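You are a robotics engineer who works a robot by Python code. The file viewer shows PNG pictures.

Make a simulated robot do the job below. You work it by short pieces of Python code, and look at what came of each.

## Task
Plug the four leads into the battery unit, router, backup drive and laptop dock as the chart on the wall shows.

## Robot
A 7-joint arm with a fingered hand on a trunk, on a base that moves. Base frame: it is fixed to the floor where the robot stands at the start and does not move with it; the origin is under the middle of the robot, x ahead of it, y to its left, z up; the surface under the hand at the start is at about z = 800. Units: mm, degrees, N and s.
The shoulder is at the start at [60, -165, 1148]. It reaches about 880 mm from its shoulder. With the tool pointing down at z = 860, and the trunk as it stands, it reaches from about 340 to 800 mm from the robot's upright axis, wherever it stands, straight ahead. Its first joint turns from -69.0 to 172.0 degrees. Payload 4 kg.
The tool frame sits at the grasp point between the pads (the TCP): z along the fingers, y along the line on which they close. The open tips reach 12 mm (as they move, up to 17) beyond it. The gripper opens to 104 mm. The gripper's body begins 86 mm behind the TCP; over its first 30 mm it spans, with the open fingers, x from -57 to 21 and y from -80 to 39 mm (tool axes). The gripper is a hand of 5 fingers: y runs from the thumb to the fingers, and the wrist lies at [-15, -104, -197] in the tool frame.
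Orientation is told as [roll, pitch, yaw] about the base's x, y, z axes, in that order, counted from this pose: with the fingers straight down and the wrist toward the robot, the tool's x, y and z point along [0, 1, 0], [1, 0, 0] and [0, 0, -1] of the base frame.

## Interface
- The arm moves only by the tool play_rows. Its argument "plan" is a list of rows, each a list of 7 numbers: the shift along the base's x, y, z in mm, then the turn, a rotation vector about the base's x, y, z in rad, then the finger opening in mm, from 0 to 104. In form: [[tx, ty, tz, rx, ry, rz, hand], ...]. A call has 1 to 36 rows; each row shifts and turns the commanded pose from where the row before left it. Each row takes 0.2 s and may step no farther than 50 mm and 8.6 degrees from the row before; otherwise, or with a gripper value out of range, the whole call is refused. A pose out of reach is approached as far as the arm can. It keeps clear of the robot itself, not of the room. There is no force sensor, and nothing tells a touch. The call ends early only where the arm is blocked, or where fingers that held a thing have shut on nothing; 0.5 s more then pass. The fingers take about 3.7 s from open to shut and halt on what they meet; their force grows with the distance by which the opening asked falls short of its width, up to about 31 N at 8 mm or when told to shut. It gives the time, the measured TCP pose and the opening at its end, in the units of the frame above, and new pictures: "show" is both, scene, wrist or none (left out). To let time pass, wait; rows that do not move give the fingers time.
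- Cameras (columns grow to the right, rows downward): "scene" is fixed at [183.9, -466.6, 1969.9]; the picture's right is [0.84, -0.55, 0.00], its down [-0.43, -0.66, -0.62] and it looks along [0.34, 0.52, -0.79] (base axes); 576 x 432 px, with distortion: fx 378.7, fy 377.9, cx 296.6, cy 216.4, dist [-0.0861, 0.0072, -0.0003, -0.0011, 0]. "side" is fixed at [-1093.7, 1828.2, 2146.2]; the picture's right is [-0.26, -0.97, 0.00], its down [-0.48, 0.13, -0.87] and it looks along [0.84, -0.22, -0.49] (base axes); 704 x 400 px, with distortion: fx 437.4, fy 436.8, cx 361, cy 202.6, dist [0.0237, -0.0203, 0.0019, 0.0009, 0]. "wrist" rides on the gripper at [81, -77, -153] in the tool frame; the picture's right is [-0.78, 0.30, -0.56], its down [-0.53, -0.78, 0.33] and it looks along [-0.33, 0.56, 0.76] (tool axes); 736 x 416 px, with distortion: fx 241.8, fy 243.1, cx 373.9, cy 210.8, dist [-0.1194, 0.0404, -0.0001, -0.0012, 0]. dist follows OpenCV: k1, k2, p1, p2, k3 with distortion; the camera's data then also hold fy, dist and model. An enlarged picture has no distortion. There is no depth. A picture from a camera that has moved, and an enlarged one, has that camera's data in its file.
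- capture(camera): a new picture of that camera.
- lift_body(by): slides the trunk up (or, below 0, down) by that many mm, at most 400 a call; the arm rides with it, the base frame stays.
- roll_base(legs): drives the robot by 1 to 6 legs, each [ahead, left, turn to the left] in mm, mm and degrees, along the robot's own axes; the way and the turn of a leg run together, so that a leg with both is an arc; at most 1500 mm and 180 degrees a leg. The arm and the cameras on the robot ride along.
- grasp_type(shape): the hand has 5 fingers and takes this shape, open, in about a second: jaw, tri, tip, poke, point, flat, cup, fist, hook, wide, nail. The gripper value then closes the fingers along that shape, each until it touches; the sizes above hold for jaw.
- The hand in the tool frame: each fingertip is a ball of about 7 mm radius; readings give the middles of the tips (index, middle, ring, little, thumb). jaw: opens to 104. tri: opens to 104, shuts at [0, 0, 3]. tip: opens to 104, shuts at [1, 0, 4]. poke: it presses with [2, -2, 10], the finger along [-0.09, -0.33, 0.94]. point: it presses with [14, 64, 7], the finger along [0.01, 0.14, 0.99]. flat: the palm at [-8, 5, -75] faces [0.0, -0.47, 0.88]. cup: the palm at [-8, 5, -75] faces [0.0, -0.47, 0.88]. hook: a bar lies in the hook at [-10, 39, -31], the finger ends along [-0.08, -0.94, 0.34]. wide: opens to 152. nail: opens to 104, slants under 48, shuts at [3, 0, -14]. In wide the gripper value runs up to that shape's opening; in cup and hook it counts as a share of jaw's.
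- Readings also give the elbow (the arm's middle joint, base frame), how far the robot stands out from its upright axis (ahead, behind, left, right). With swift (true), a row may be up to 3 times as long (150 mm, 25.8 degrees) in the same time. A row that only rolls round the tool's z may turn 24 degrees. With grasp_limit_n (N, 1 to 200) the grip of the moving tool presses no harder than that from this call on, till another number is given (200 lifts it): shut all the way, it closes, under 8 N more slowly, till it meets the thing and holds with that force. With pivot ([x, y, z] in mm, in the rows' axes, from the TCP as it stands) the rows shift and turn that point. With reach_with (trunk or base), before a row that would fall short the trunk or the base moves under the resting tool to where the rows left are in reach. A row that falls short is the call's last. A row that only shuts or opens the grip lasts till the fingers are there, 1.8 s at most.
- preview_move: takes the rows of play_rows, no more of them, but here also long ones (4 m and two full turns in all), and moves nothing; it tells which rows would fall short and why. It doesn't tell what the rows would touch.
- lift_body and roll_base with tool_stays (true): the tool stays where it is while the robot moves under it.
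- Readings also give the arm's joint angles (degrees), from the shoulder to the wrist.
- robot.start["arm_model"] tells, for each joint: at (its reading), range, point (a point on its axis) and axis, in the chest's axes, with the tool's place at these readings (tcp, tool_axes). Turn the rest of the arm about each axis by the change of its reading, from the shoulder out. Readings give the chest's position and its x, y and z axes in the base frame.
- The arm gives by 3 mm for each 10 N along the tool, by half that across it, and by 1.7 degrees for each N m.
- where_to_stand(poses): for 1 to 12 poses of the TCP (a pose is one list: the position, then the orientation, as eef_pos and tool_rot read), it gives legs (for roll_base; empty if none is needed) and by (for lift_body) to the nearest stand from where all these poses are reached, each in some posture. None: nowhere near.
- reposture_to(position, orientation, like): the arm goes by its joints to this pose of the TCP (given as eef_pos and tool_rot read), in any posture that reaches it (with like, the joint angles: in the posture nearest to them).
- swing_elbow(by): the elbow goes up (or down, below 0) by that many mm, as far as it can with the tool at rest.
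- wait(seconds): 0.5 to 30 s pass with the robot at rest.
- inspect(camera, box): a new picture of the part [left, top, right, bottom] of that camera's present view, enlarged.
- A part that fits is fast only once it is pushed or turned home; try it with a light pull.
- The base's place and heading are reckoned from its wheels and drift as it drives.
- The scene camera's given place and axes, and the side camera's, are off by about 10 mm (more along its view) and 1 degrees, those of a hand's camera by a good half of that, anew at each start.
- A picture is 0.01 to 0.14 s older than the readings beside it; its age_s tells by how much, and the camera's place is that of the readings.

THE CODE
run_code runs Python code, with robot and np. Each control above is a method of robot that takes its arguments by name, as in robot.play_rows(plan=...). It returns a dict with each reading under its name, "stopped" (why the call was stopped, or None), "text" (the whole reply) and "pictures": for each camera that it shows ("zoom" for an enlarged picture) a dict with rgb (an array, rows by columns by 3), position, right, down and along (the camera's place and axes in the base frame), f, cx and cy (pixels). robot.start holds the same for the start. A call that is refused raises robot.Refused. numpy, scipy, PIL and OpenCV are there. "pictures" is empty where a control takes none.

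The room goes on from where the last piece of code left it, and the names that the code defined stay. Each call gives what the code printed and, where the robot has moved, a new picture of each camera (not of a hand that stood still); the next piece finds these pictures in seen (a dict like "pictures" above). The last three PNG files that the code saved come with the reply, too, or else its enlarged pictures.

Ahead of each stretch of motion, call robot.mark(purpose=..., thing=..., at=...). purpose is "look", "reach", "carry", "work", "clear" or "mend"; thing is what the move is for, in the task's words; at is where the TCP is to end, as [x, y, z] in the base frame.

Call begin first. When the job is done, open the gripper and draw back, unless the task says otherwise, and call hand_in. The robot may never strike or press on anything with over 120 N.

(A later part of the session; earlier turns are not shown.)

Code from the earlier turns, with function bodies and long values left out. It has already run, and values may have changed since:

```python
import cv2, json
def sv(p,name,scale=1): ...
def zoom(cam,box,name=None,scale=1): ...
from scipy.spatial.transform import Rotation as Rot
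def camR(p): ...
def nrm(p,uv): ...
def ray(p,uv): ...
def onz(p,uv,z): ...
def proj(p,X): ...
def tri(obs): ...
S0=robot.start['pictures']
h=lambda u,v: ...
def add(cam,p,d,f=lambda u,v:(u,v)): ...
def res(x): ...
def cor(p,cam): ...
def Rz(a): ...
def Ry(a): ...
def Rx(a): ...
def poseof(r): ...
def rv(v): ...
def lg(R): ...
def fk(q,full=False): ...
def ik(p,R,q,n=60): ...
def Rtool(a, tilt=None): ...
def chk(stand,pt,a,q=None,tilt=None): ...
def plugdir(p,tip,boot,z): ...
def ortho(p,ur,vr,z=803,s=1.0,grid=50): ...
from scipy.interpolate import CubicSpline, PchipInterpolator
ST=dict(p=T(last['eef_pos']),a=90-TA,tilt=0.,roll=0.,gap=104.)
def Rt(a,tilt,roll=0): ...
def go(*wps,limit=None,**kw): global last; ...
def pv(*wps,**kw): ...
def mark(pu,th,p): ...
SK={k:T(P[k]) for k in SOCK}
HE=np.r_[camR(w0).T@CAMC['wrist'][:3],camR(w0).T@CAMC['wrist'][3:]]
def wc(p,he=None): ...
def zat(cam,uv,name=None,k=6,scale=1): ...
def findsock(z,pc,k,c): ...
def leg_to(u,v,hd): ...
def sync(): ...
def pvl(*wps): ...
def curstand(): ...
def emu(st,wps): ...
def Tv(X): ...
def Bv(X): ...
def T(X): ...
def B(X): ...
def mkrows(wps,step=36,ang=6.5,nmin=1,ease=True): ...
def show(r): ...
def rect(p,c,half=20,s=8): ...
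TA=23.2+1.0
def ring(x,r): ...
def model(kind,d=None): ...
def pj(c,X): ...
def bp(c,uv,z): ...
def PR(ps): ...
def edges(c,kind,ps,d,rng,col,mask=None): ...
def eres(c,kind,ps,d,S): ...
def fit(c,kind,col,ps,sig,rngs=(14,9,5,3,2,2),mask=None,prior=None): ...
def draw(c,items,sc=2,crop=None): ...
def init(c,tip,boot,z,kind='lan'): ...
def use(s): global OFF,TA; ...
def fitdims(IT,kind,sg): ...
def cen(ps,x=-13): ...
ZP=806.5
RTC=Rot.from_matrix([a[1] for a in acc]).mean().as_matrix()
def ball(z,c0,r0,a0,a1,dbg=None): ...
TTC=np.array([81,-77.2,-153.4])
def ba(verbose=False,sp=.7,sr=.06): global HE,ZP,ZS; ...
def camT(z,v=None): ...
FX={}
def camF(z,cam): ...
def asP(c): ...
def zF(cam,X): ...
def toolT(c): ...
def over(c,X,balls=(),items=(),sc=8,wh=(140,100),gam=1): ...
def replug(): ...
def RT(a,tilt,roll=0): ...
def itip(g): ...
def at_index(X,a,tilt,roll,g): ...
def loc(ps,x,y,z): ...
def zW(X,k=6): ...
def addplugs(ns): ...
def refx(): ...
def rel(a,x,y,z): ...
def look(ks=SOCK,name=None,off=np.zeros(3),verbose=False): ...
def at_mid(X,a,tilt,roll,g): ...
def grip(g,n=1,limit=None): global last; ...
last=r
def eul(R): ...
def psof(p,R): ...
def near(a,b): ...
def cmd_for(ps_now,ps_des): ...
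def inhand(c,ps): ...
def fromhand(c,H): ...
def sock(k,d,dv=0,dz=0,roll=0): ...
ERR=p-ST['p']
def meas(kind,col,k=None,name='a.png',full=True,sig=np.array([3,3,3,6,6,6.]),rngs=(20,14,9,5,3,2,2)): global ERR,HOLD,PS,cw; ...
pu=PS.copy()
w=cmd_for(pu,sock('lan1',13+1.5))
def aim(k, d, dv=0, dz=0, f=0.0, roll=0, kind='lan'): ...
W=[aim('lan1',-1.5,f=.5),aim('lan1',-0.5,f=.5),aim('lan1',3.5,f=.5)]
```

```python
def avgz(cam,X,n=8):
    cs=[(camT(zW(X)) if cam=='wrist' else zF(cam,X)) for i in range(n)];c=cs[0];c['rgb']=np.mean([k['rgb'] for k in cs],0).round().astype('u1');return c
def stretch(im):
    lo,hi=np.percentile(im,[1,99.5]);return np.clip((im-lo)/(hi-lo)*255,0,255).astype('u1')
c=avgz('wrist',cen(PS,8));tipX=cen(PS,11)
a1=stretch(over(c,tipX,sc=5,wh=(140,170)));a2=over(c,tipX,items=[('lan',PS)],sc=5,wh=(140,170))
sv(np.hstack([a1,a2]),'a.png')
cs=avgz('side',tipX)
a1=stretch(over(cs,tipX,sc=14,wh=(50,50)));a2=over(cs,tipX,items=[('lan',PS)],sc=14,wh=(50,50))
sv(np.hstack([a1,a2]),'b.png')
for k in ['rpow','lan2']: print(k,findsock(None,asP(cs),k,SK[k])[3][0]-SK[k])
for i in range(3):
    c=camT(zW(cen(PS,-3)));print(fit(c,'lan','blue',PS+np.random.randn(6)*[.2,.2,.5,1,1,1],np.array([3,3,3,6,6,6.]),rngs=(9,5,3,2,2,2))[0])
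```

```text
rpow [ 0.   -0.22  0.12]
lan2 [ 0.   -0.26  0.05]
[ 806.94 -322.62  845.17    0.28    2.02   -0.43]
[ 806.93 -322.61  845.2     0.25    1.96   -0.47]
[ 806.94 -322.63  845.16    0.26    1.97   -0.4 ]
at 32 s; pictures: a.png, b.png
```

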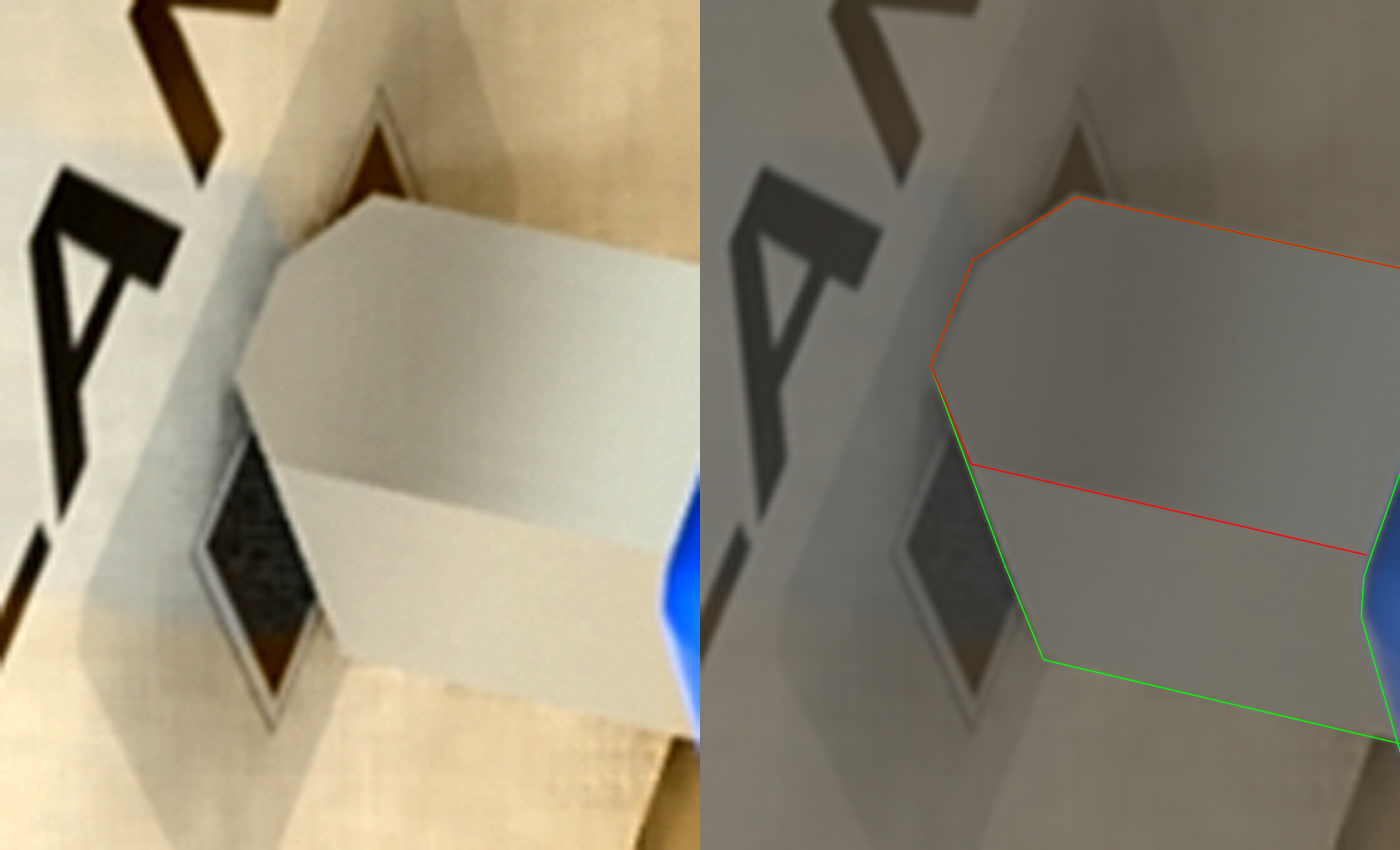

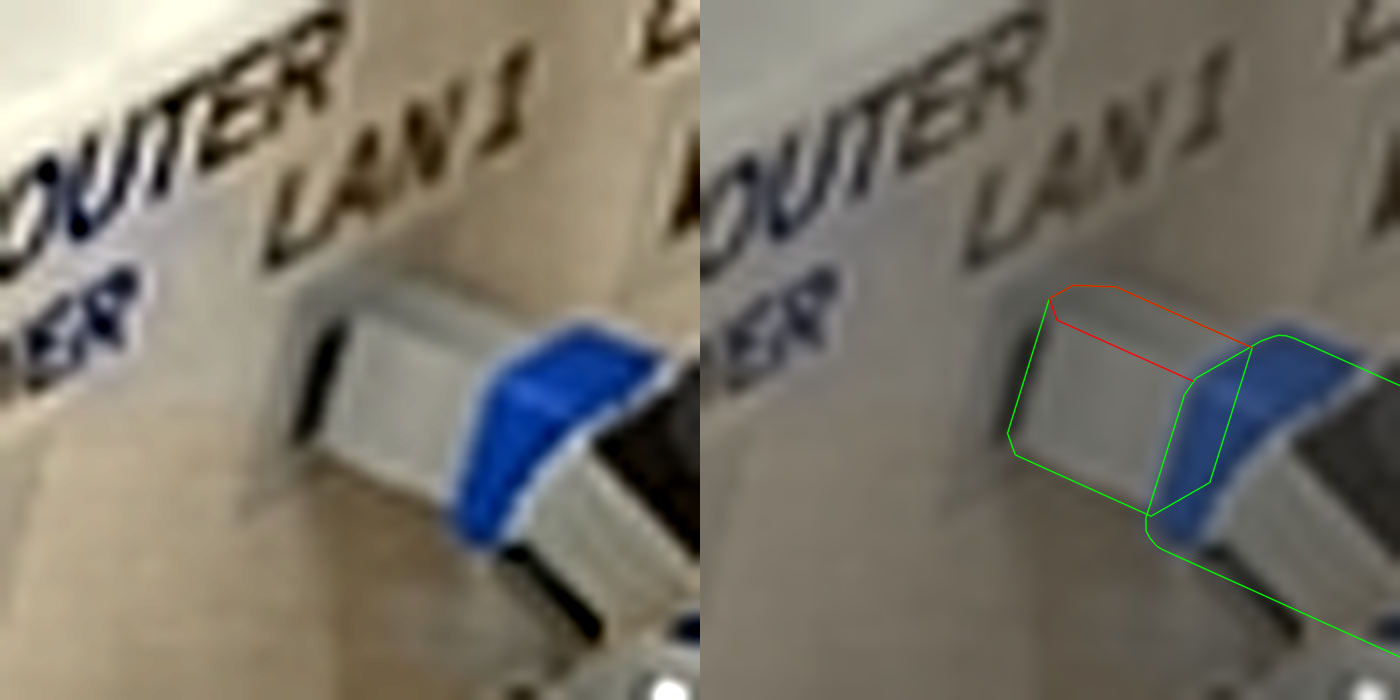

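```python
def orthoT(c,ur,vr,z=803,s=1.0,grid=50):
    us=np.arange(ur[1],ur[0],-1/s);vs=np.arange(vr[1],vr[0],-1/s)
    V,U=np.meshgrid(vs,us);X=np.stack([U,V,np.full_like(U,z)],-1);q=pj(c,X).astype('f4');q[((X-c['o'])@c['R'])[...,2]<1]=-9
    im=cv2.remap(c['rgb'],q[...,0],q[...,1],cv2.INTER_CUBIC);ov=im.copy()
    gu=np.arange(np.ceil(ur[0]/grid)*grid,ur[1],grid);gv=np.arange(np.ceil(vr[0]/grid)*grid,vr[1],grid)
    for u in gu: y=int(round((ur[1]-u)*s));cv2.line(ov,(0,y),(im.shape[1],y),(255,255,255),1)
    for v in gv: x=int(round((vr[1]-v)*s));cv2.line(ov,(x,0),(x,im.shape[0]),(255,255,255),1)
    im=cv2.addWeighted(im,.75,ov,.25,0)
    for u in gu: cv2.putText(im,'%d'%u,(2,int((ur[1]-u)*s)-2),0,.45,(0,255,0),1)
    for v in gv: cv2.putText(im,'%d'%v,(int((vr[1]-v)*s)+2,12),0,.45,(0,255,0),1)
    return im
def zF(cam,X,k=6):
    o,R=FX[cam];q=dict(S0[cam]);q['position']=o;q['right'],q['down'],q['along']=R.T
    return camF(zat(cam,proj(q,X)[0],k=k),cam)
sv(orthoT(zF('scene',[690,-430,803],4),(520,860),(-650,-200),s=2.4),'a.png')
zh=zoom('wrist',[345,165,475,290],'b.png',2);ch=camT(zh)
sv(over(zF('side',PS[:3]+[-60,0,50]),PS[:3]+[-60,0,50],sc=5,wh=(260,190),gam=.7),'c.png')
```

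```text
at 32 s; pictures: a.png, b.png, c.png
```

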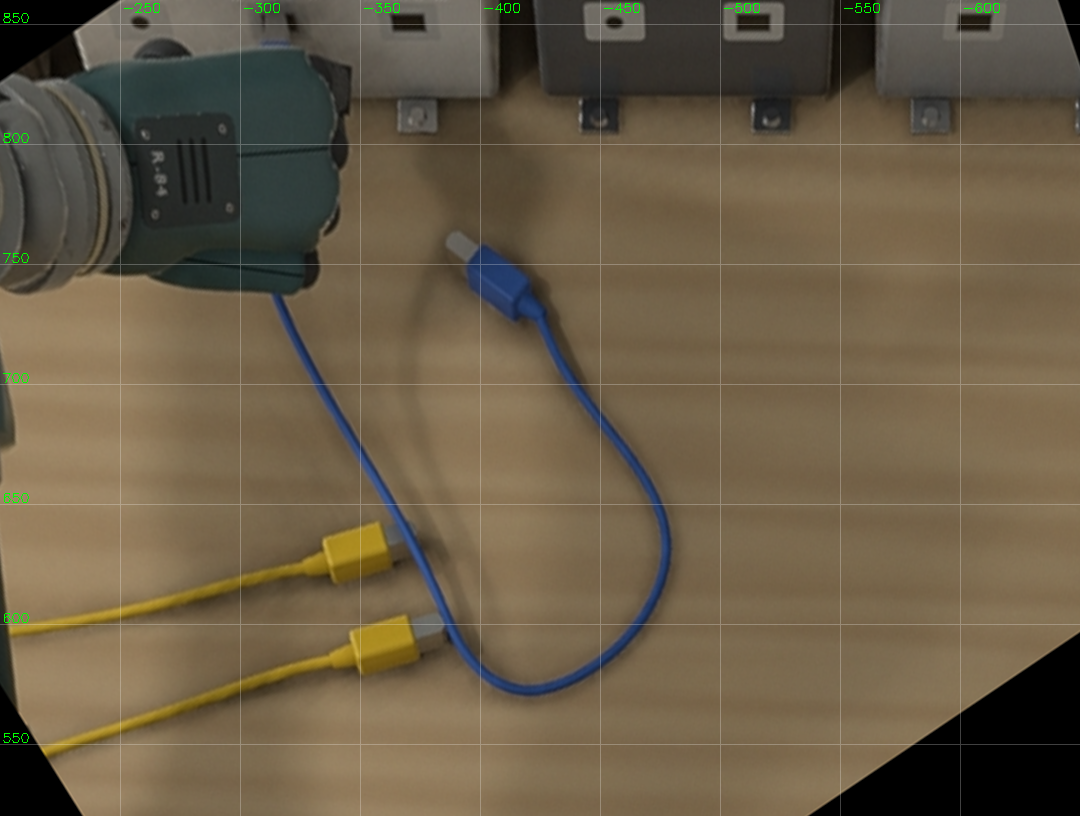

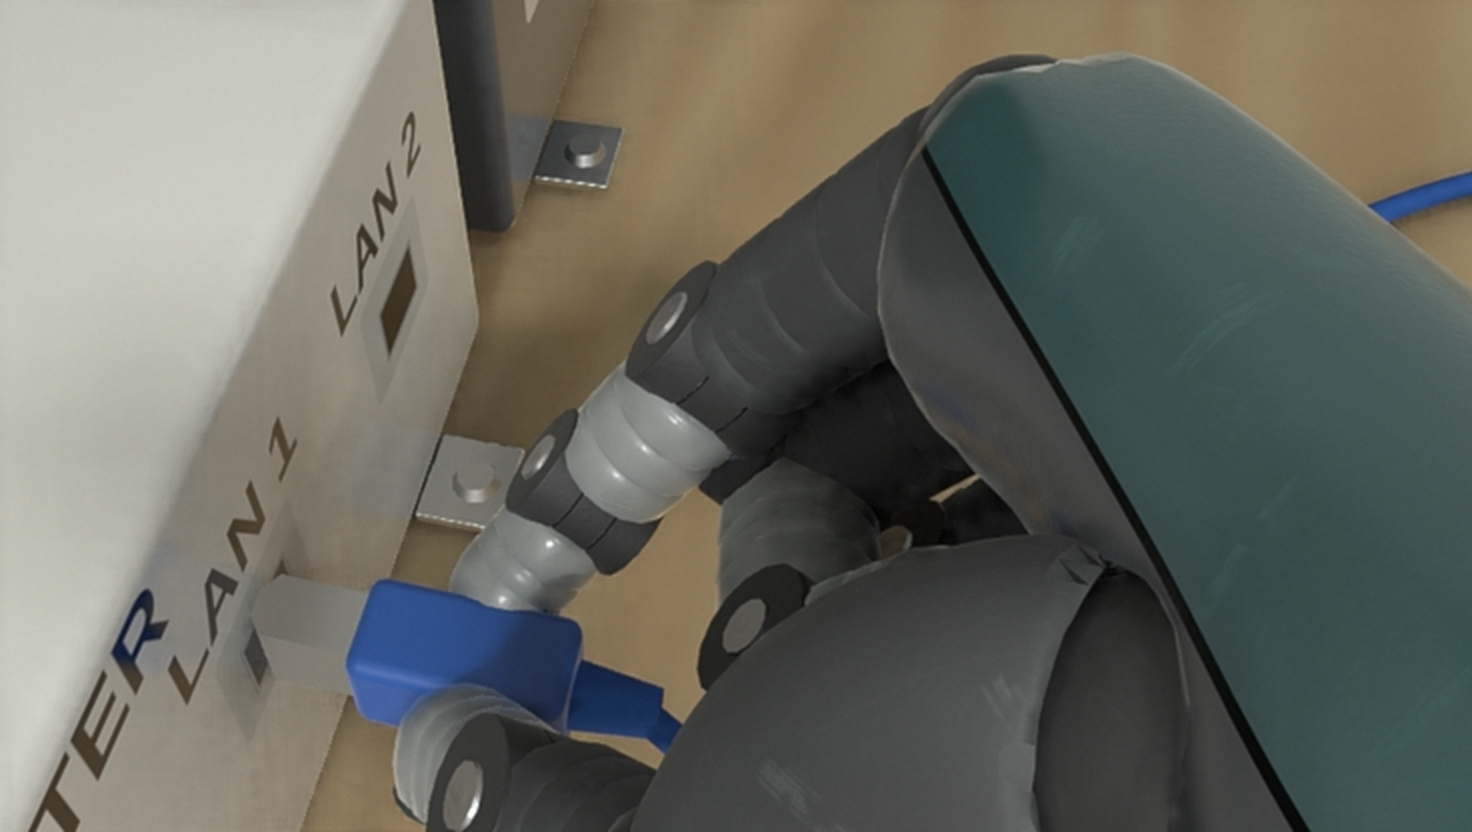

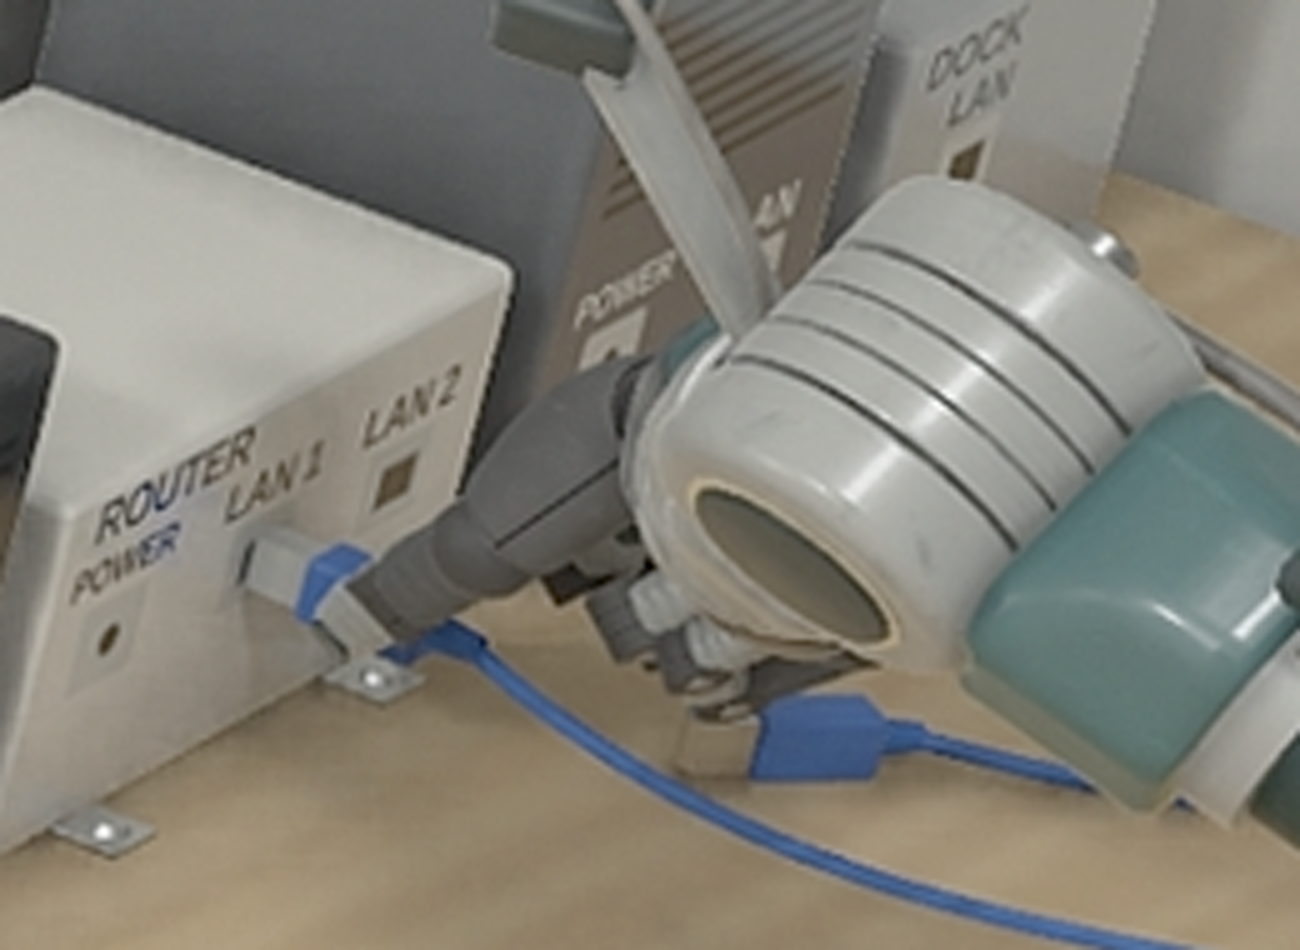

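```python
# roll near 90 degrees: keep commanded poses as matrices
def mkrows(wps,step=36,ang=6.5,nmin=1,ease=True):
    ps=[np.array(ST['p'],float)];Rs=[Rcmd()];gs=[ST['gap']];e=dict(a=ST['a'],tilt=ST['tilt'],roll=ST['roll'],pitch=ST.get('pitch',0.))
    K=[np.r_[ST['p'],e['a'],e['tilt'],e['roll'],ST['gap'],e['pitch']]]
    for w in wps:
        k=K[-1].copy()
        if 'p' in w:k[:3]=w['p']
        for i,n in enumerate(['a','tilt','roll','gap','pitch']):
            if n in w:k[3+i]=w[n]
        K.append(k)
    K=np.array(K);cost=lambda D:np.maximum(np.linalg.norm(D[:,:3],axis=1)/step,np.linalg.norm(D[:,[3,4,5,7]],axis=1)/ang)+1e-6
    s=np.r_[0,np.cumsum(cost(np.diff(K,axis=0)))];f=PchipInterpolator(s,K)
    ss=np.linspace(0,s[-1],400);L=np.r_[0,np.cumsum(cost(np.diff(f(ss),axis=0)))]
    n=max(nmin,1)
    while True:
        wt=np.ones(n)
        if ease and n>=3: wt[0]=.5;wt[-1]=.35
        if ease and n>=6: wt[1]=.85;wt[-2]=.7
        if wt.sum()>=L[-1]:break
        n+=1
    Q=f(np.interp(np.r_[0,np.cumsum(wt)]/wt.sum()*L[-1],L,ss));rows=[]
    for a,b in zip(Q[:-1],Q[1:]):
        rows.append([float(v) for v in np.r_[Bv(b[:3]-a[:3]),Bv(lg(RT(*b[[3,4,5,7]])@RT(*a[[3,4,5,7]]).T)),np.clip(b[6],0,104)].round(6)])
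    return rows,K[-1]
def RT(a,tilt,roll=0,pitch=0): return Rz(a)@Ry(-pitch)@Rx(roll)@Ry(-tilt)@np.diag([1,-1,-1.])
def Rcmd(): return RT(ST['a'],ST['tilt'],ST['roll'],ST['pitch'])
ST['pitch']=0.
def setST(k): ST.update(p=k[:3].copy(),a=k[3],tilt=k[4],roll=k[5],gap=k[6],pitch=k[7])
def angs(R,tilt,anear):
    a,pi,ro=Rot.from_matrix(R@np.diag([1,-1,-1.])@Ry(tilt)).as_euler('ZYX',degrees=True);return dict(a=near(a,anear),pitch=-pi,roll=ro,tilt=tilt)
def cmd_for(ps_now,ps_des):
    dR=PR(ps_des)@PR(ps_now).T;pt=ST['p']+ERR
    return dict(p=np.array(ps_des[:3])+dR@(pt-ps_now[:3])-ERR,**angs(dR@Rcmd(),ST['tilt'],ps_des[3]))
def show(r):
    p,R=poseof(r)
    print('t',r['t'],'stop',r['stopped'],'| tcpT',T(p),'err',T(p)-ST['p'],'rerr',np.degrees(lg(Rz(-TA)@R@Rcmd().T)),'gap',r['finger_gap'],'\n  q',r['joint angles'],'elbow',T(r['elbow']).round(),'chest z',r['chest position'][2],'tips',r['fingertips'][0],r['fingertips'][4])
def go(*wps,limit=None,pre=(),post=(),**kw):
    global last
    if pre: ST['gap']=pre[-1]
    rows,k=mkrows(wps,**kw);rows=[[0,0,0,0,0,0,g] for g in pre]+rows+[[0,0,0,0,0,0,g] for g in post]
    r=robot.play_rows(plan=rows,**({} if limit is None else {'grasp_limit_n':limit}))
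    setST(k);last=r
    if post: ST['gap']=post[-1]
    show(r)
    if r['stopped'] or 'short' in r['text']: print(r['text']);raise RuntimeError('move ended early')
    return r
def sync():
    p,R=poseof(last);ST.update(p=T(p),**angs(Rz(-TA)@R,ST['tilt'],ST['a']))
def pvl(*wps,ang=30):
    sv_=dict(ST);rows=[]
    for w in wps:
        rr,k=mkrows([w],step=400,ang=ang,ease=False);rows+=rr;setST(k)
    ST.update(sv_);r=robot.preview_move(plan=rows);print(len(rows),r['text'].split('fingertips at')[0]);return 'every row' in r['text']
pu=PS.copy();pu[:3]+=[2.4,0.3,0.8];ERR=np.array([-1.4,1.2,1.3])
W=[cmd_for(pu,sock('lan1',13+12,0,3,4)),cmd_for(pu,sock('lan1',13+20,4,14,45)),cmd_for(pu,sock('lan1',13+18,8,16,88))]
print(W)
if pvl(*W,cmd_for(pu,sock('lan1',0,0,0,88)),cmd_for(pu,sock('dlan',0,0,0,88))):
    mark('carry','blue lead plug to its LAN socket',W[-1]['p']);go(*W,step=10,ang=6.5)
    meas('lan','blue','lan1')
    sv(orthoT(zF('scene',[690,-430,803],4),(520,860),(-650,-200),s=2.4),'b.png')
    sv(over(zF('side',PS[:3]+[-60,0,0]),PS[:3]+[-60,-30,0],sc=5,wh=(260,190),gam=.7),'c.png')
```

```text
[{'p': array([ 778.43, -323.57,  852.02]), 'a': np.float64(-1.8824880096233017), 'pitch': np.float64(-2.1335763761790236), 'roll': np.float64(2.651377243559128), 'tilt': np.float64(41.50319696213108)}, {'p': array([ 770.43, -323.02,  862.2 ]), 'a': np.float64(-0.020087578643710913), 'pitch': np.float64(-2.8449723740980044), 'roll': np.float64(43.685935609605224), 'tilt': np.float64(41.50319696213108)}, {'p': array([ 772.43, -321.12,  861.15]), 'a': np.float64(1.9264453853946293), 'pitch': np.float64(-2.093975105177765), 'roll': np.float64(86.72164433116433), 'tilt': np.float64(41.50319696213108)}]
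7 would fall short: row 7 (row 7: the arm is stretched; short by 80.0 mm and 0.0 degrees; no clear posture reaches the last pose from here; it does with the base 0.0 mm ahead and -100.0 to the left and the trunk moved by -150.0; with reach_with the robot looks for a place from which the rows are in reach)
at 32 s; pictures: scene, wrist, side
```

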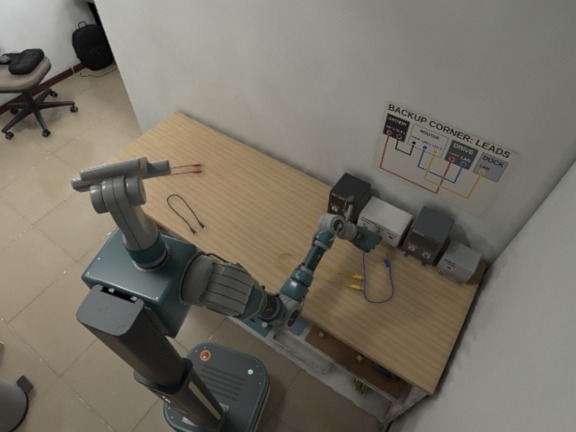

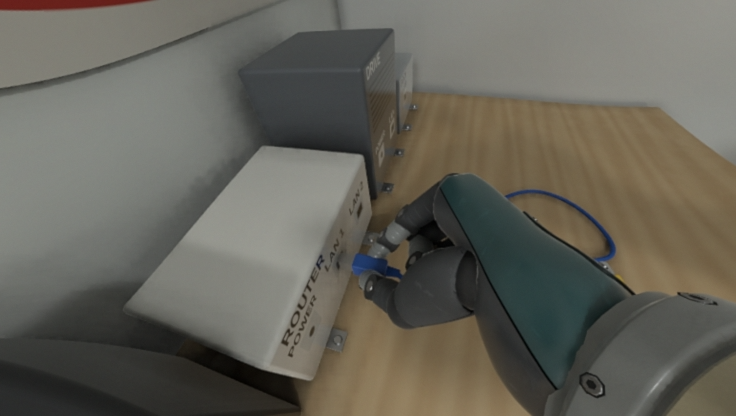

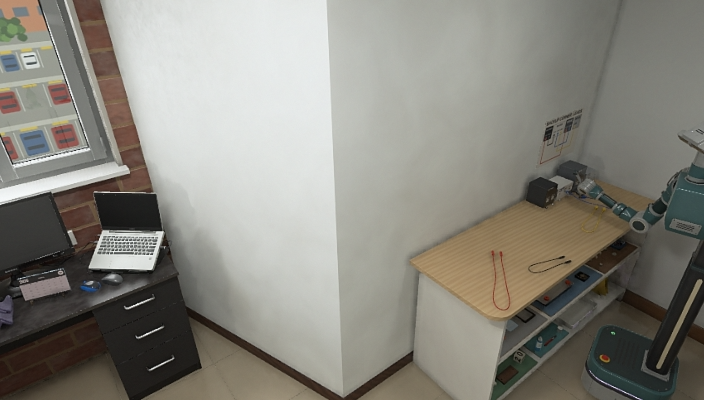

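```python
mark('carry','blue lead plug to router LAN 1',W[-1]['p']);go(*W,step=10,ang=6.5)
meas('lan','blue','lan1')
sv(orthoT(zF('scene',[690,-430,803],4),(520,860),(-650,-200),s=2.4),'b.png')
sv(over(zF('side',PS[:3]+[-60,0,0]),PS[:3]+[-60,-30,0],sc=5,wh=(260,190),gam=.7),'c.png')
```

```text
t 36.3 stop None | tcpT [ 770.54 -321.64  862.  ] err [-1.89 -0.52  0.85] rerr [ 0.09  0.16 -0.3 ] gap 12.3 
  q [31.2, 16.1, 58.1, 70.8, 31.3, -100.8, 93.4] elbow [ 407. -231.  943.] chest z 1212.8 tips [0.5, 10.5, 3.0] [0.8, -11.8, 2.5]
out1 [5.9 0.4]; out2 [5.6 0.2]; rpow [5.3 0. ]; lan1 [ 4.7 -0.1]; lan2 [ 4.4 -0.3]; dpow [ 3.4 -0.5]
cost 60.0 px 0.18 max 0.78 HE [ 0.41 -6.25  5.25  0.42 -0.21  0.09] [0.35 0.32 0.51 0.04 0.04 0.07] zs,zp [846.66 809.14] [0.48 0.56] stand [23.94 -4.48  2.33] last d [ 0.62 -1.13 -0.01 -0.06 -0.01  0.01]
plug [ 787.91 -316.64  862.84    0.37   -1.25   88.68] [311, 0.25, array([0.03, 0.11, 0.05, 0.29, 0.14, 0.12])] 
  moved in hand [ 0.71 -0.85  0.81  0.78 -1.4   0.39] ERR [-1.91  0.71  2.27]
  tip-socket [-18.14   6.44  15.91] shoulder [-31.09   6.36  16.2 ]
at 36 s; pictures: scene, wrist, side, a.png, b.png, c.png
```

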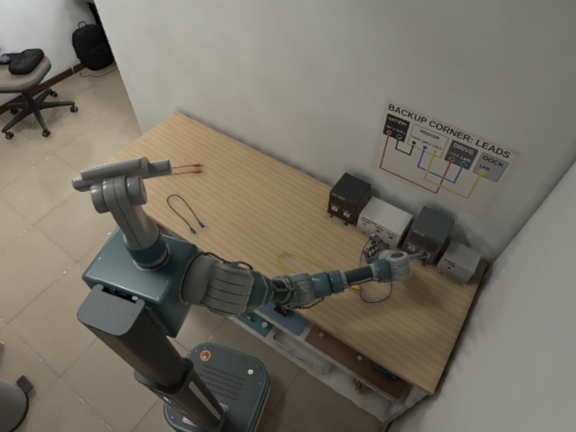

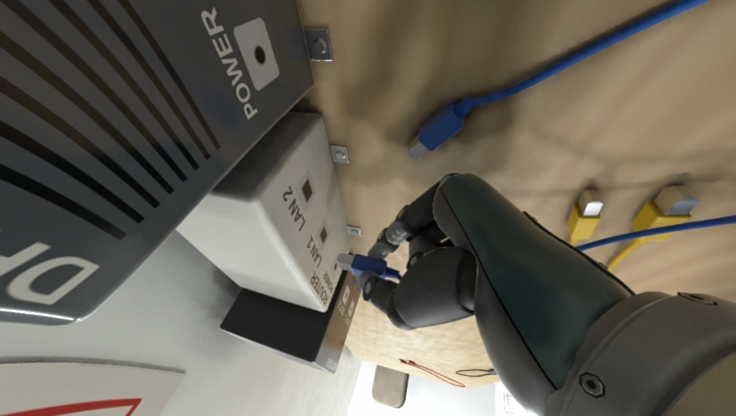

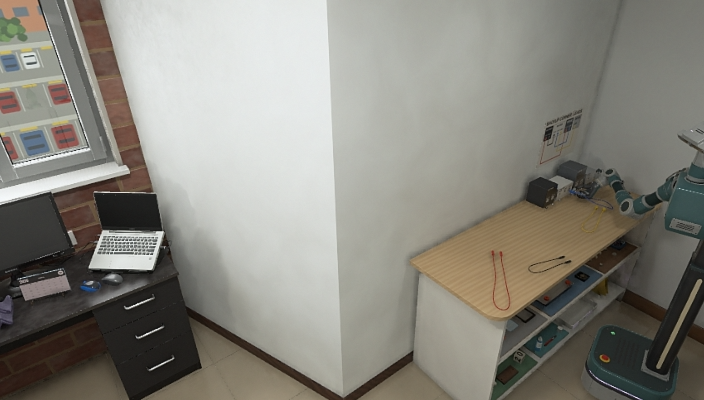

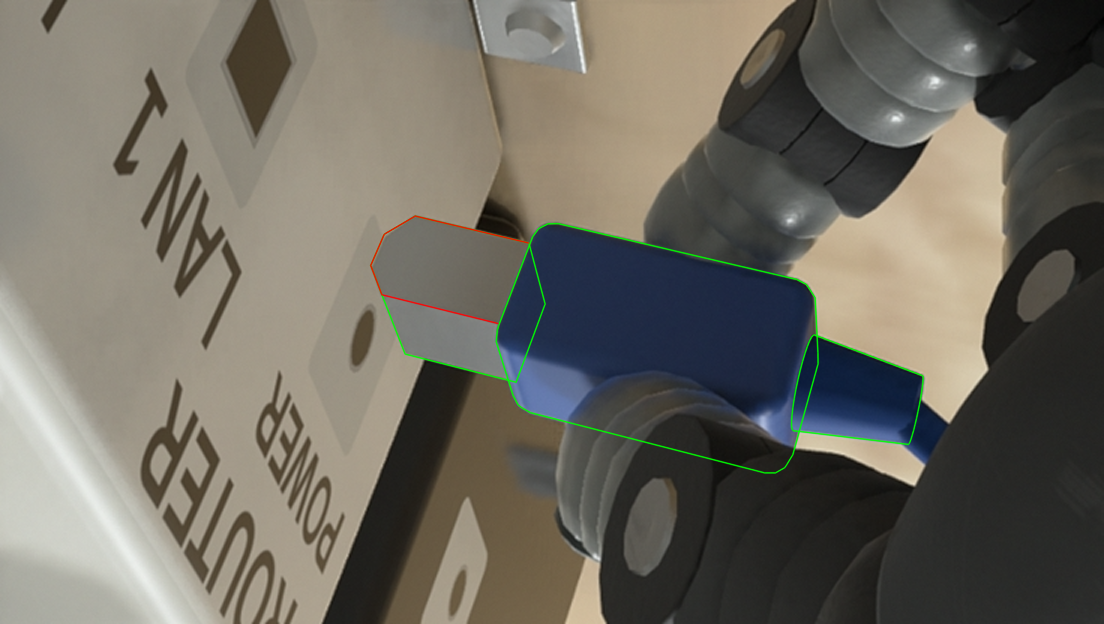

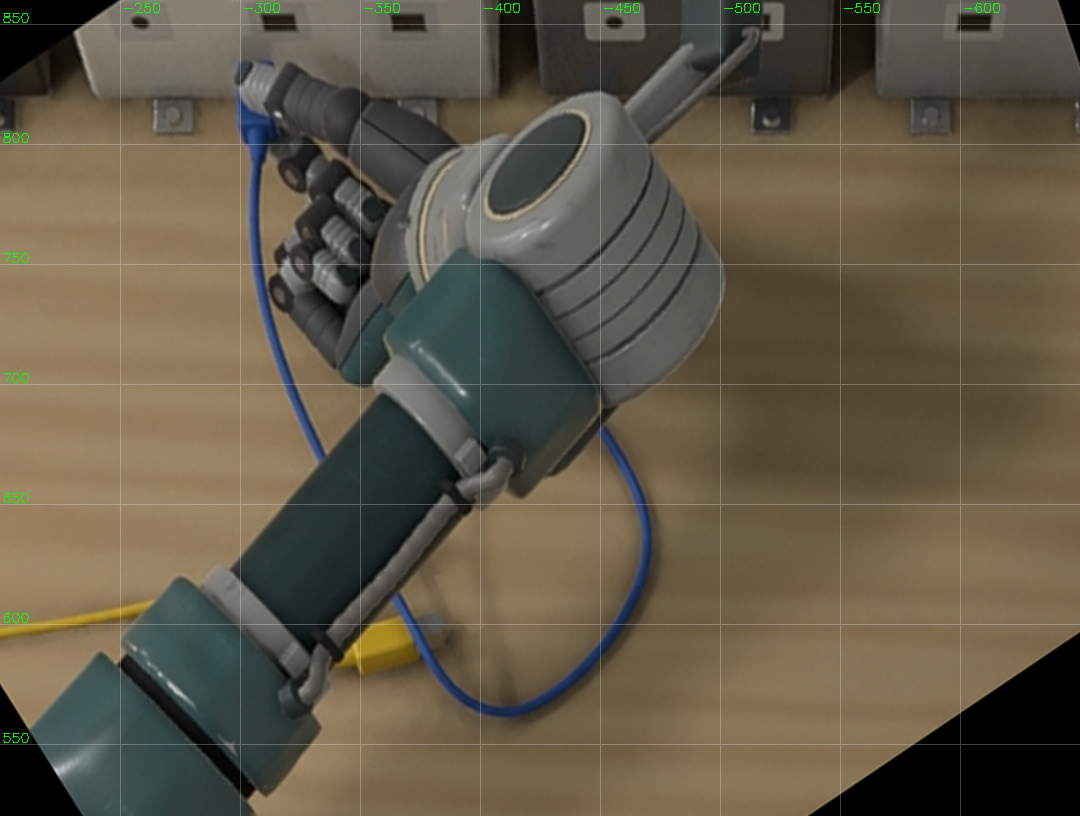

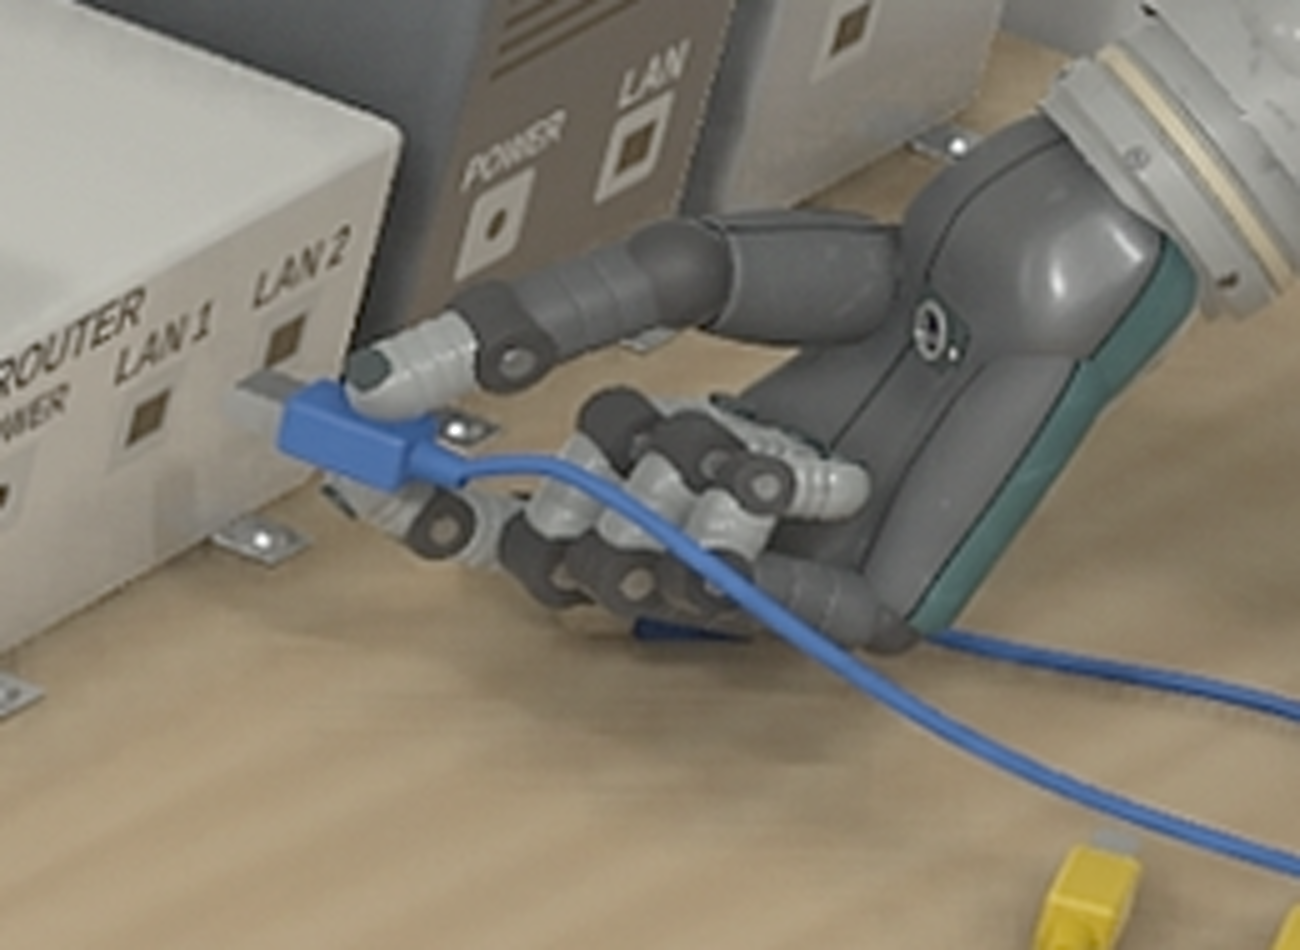

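```python
refx();ZT=ZP-7.45
zB=zat('wrist',(440,130));cB=camT(zB)
p0=np.r_[746,-399,ZP,52,0,0];p0[:2]+=(bp(cB,(368,200),ZP)-cen(p0))[:2]
psB,*inf=fit(cB,'lan','blue',p0,np.array([20,20,.5,20,3,20]),rngs=(40,30,20,14,9,5,3,2));print(psB,inf)
sv(draw(cB,[('lan',psB)],1.5),'a.png')
def toolray(z,uv):
    Rh=rv(np.radians(HE[3:]));return TTC+RTC@HE[:3],RTC@Rh@nrm(z,uv)[0]
for n,uv,xs in [('DIP',(538,456),[8]),('PIP',(669,316),[10,12,14]),('knuckle',(1030,55),[15,10,5,0]),('palm',(1120,53),[20,15,10,5]),('palm2',(1380,215),[20,10,0])]:
    o,d=toolray(zh,np.array(uv)/2);print(n,[(o+d*(x-o[0])/d[0]).round(1).tolist() for x in xs])
w=cmd_for(PS,sock('lan1',0,0,0,87));Rw=RT(w['a'],w['tilt'],w['roll'],w['pitch']);pw=w['p']+ERR
for n,X in [('nose tip top',loc(psB,13,0,5.8)),('body front top L',loc(psB,0,6.5,7.5)),('body front top R',loc(psB,0,-6.5,7.5)),('rear',loc(psB,-26,0,7.5))]:
    print(n,(X-pw)@Rw,(X-pw+[15,0,0])@Rw)
sv(over(zF('side',PS[:3]+[-60,0,0]),PS[:3]+[-55,-50,-30],sc=10,wh=(130,80),gam=.6),'c.png')
```

```text
side [17.64 -7.   20.46  0.17  0.76  0.03] 0.38239992545339124
scene [-1.39  4.57 -5.73 -0.07 -0.2  -0.15] 0.10885105363453594
[ 747.65 -398.22  809.29   51.77   -1.28   -0.42] [366, 0.27, array([0.01, 0.05, 0.08, 0.07, 0.18, 0.11])]
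DIP [[8.0, 21.7, -8.8]]
PIP [[10.0, 31.7, -31.5], [12.0, 28.9, -34.9], [14.0, 26.1, -38.2]]
knuckle [[15.0, 34.0, -83.8], [10.0, 41.7, -78.8], [5.0, 49.4, -73.7], [0.0, 57.1, -68.7]]
palm [[20.0, 20.8, -97.5], [15.0, 28.0, -93.1], [10.0, 35.3, -88.7], [5.0, 42.5, -84.4]]
palm2 [[20.0, -4.3, -115.8], [10.0, 6.2, -110.0], [0.0, 16.6, -104.2]]
nose tip top [  2.1   37.66 -73.5 ] [ 13.62  37.47 -63.89]
body front top L [ -3.97  36.68 -86.78] [  7.55  36.49 -77.18]
body front top R [  9.02  37.26 -86.39] [ 20.53  37.06 -76.78]
rear [   3.22   38.97 -112.5 ] [  14.74   38.77 -102.89]
at 36 s; pictures: a.png, c.png
```

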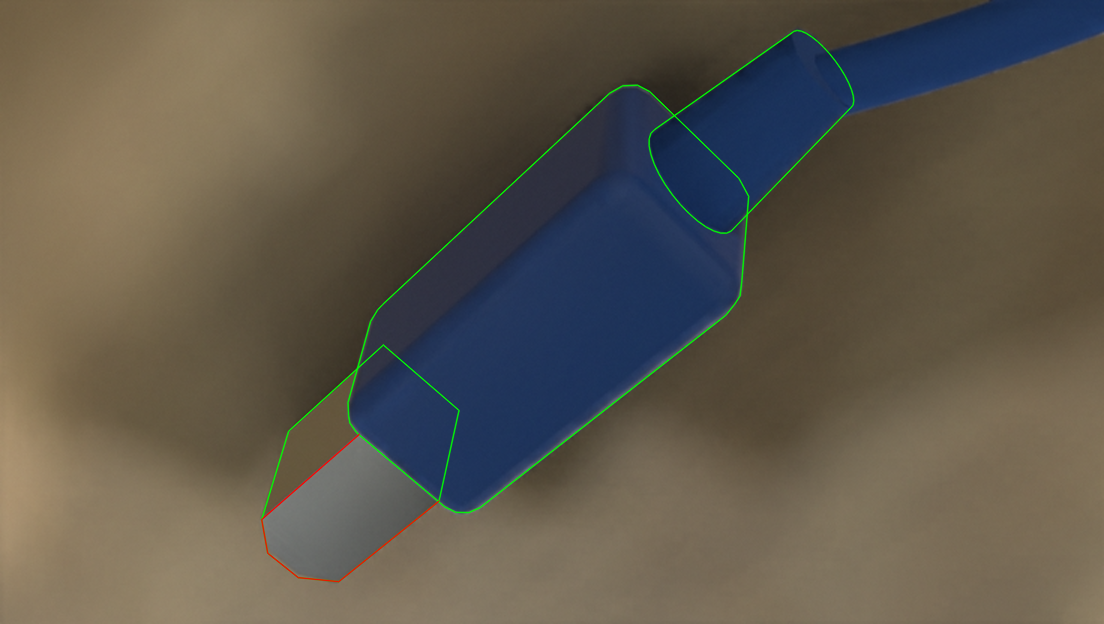

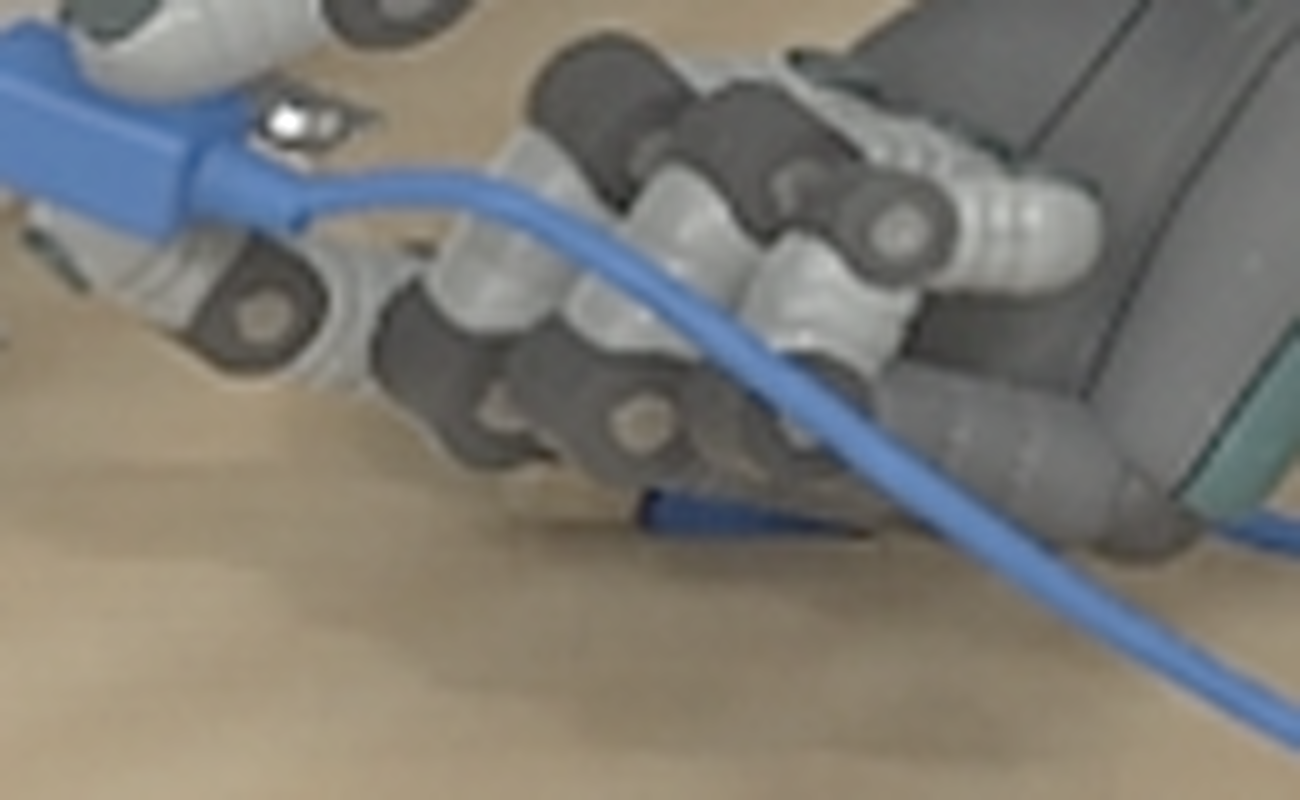

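```python
W=[aim('lan1',-17,7,-1,f=1,roll=87.5),aim('lan1',-8,1,-2,f=1,roll=87.5),aim('lan1',-3,0,0,f=1,roll=87.5)]
mark('carry','blue lead plug to router LAN 1',W[-1]['p']);go(*W,step=6)
meas('lan','blue','lan1');refx()
def seeB():
    global psB
    cB=camT(zW(cen(psB)));psB,*inf=fit(cB,'lan','blue',psB,np.array([20,20,3,20,3,20]),rngs=(40,30,20,14,9,5,3,2));print('B',psB,inf[:2]);return draw(cB,[('lan',psB)],1)
def fixv(kind='lan',name='b.png',x=5):
    X=cen(PS,x);sv(np.hstack([over(avgz('side',X,3),X,items=[(kind,PS)],sc=10,wh=(64,56),gam=.8),over(avgz('scene',X,3),X,items=[(kind,PS)],sc=7,wh=(90,80),gam=.8)]),name)
fixv();sv(seeB(),'c.png')
```

```text
t 38.0 stop None | tcpT [ 786.02 -325.2   843.7 ] err [-1.59  2.71 -0.96] rerr [-0.09  0.14 -0.48] gap 12.3 
  q [32.0, 17.3, 57.6, 65.0, 31.0, -95.5, 90.3] elbow [ 413. -239.  947.] chest z 1212.8 tips [0.5, 10.5, 3.0] [0.8, -11.8, 2.5]
out1 [-2.8 -1.3]; out2 [-2.5 -1.2]; rpow [-1.6 -1.3]; lan1 [-1.6 -1.1]; lan2 [-0.7 -1.4]; dpow [-0.2 -1.5]
cost 68.9 px 0.19 max 1.09 HE [ 0.32 -5.97  5.2   0.42 -0.21  0.11] [0.33 0.29 0.47 0.04 0.03 0.07] zs,zp [846.25 808.69] [0.39 0.48] stand [23.92 -4.67  1.91] last d [-0.38 -0.18  1.35 -0.   -0.01  0.03]
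plug [ 803.52 -321.38  845.44   -0.01    0.05   87.41] [305, 0.24, array([0.03, 0.11, 0.05, 0.31, 0.16, 0.12])] 
  moved in hand [ 0.04  0.14  0.23  0.03 -0.07 -0.07] ERR [-1.38  2.39  0.8 ]
  tip-socket [-2.56  1.61 -0.77] shoulder [-15.51   1.62  -0.78]
side [16.45 -4.11 21.54  0.16  0.76  0.03] 0.3823804419890824
scene [-2.47  4.29 -4.77 -0.07 -0.21 -0.15] 0.10778827249891382
B [ 753.42 -404.89  815.47   46.5    -3.49  -55.5 ] [359, 0.32]
at 38 s; pictures: scene, wrist, side, a.png, b.png, c.png
```

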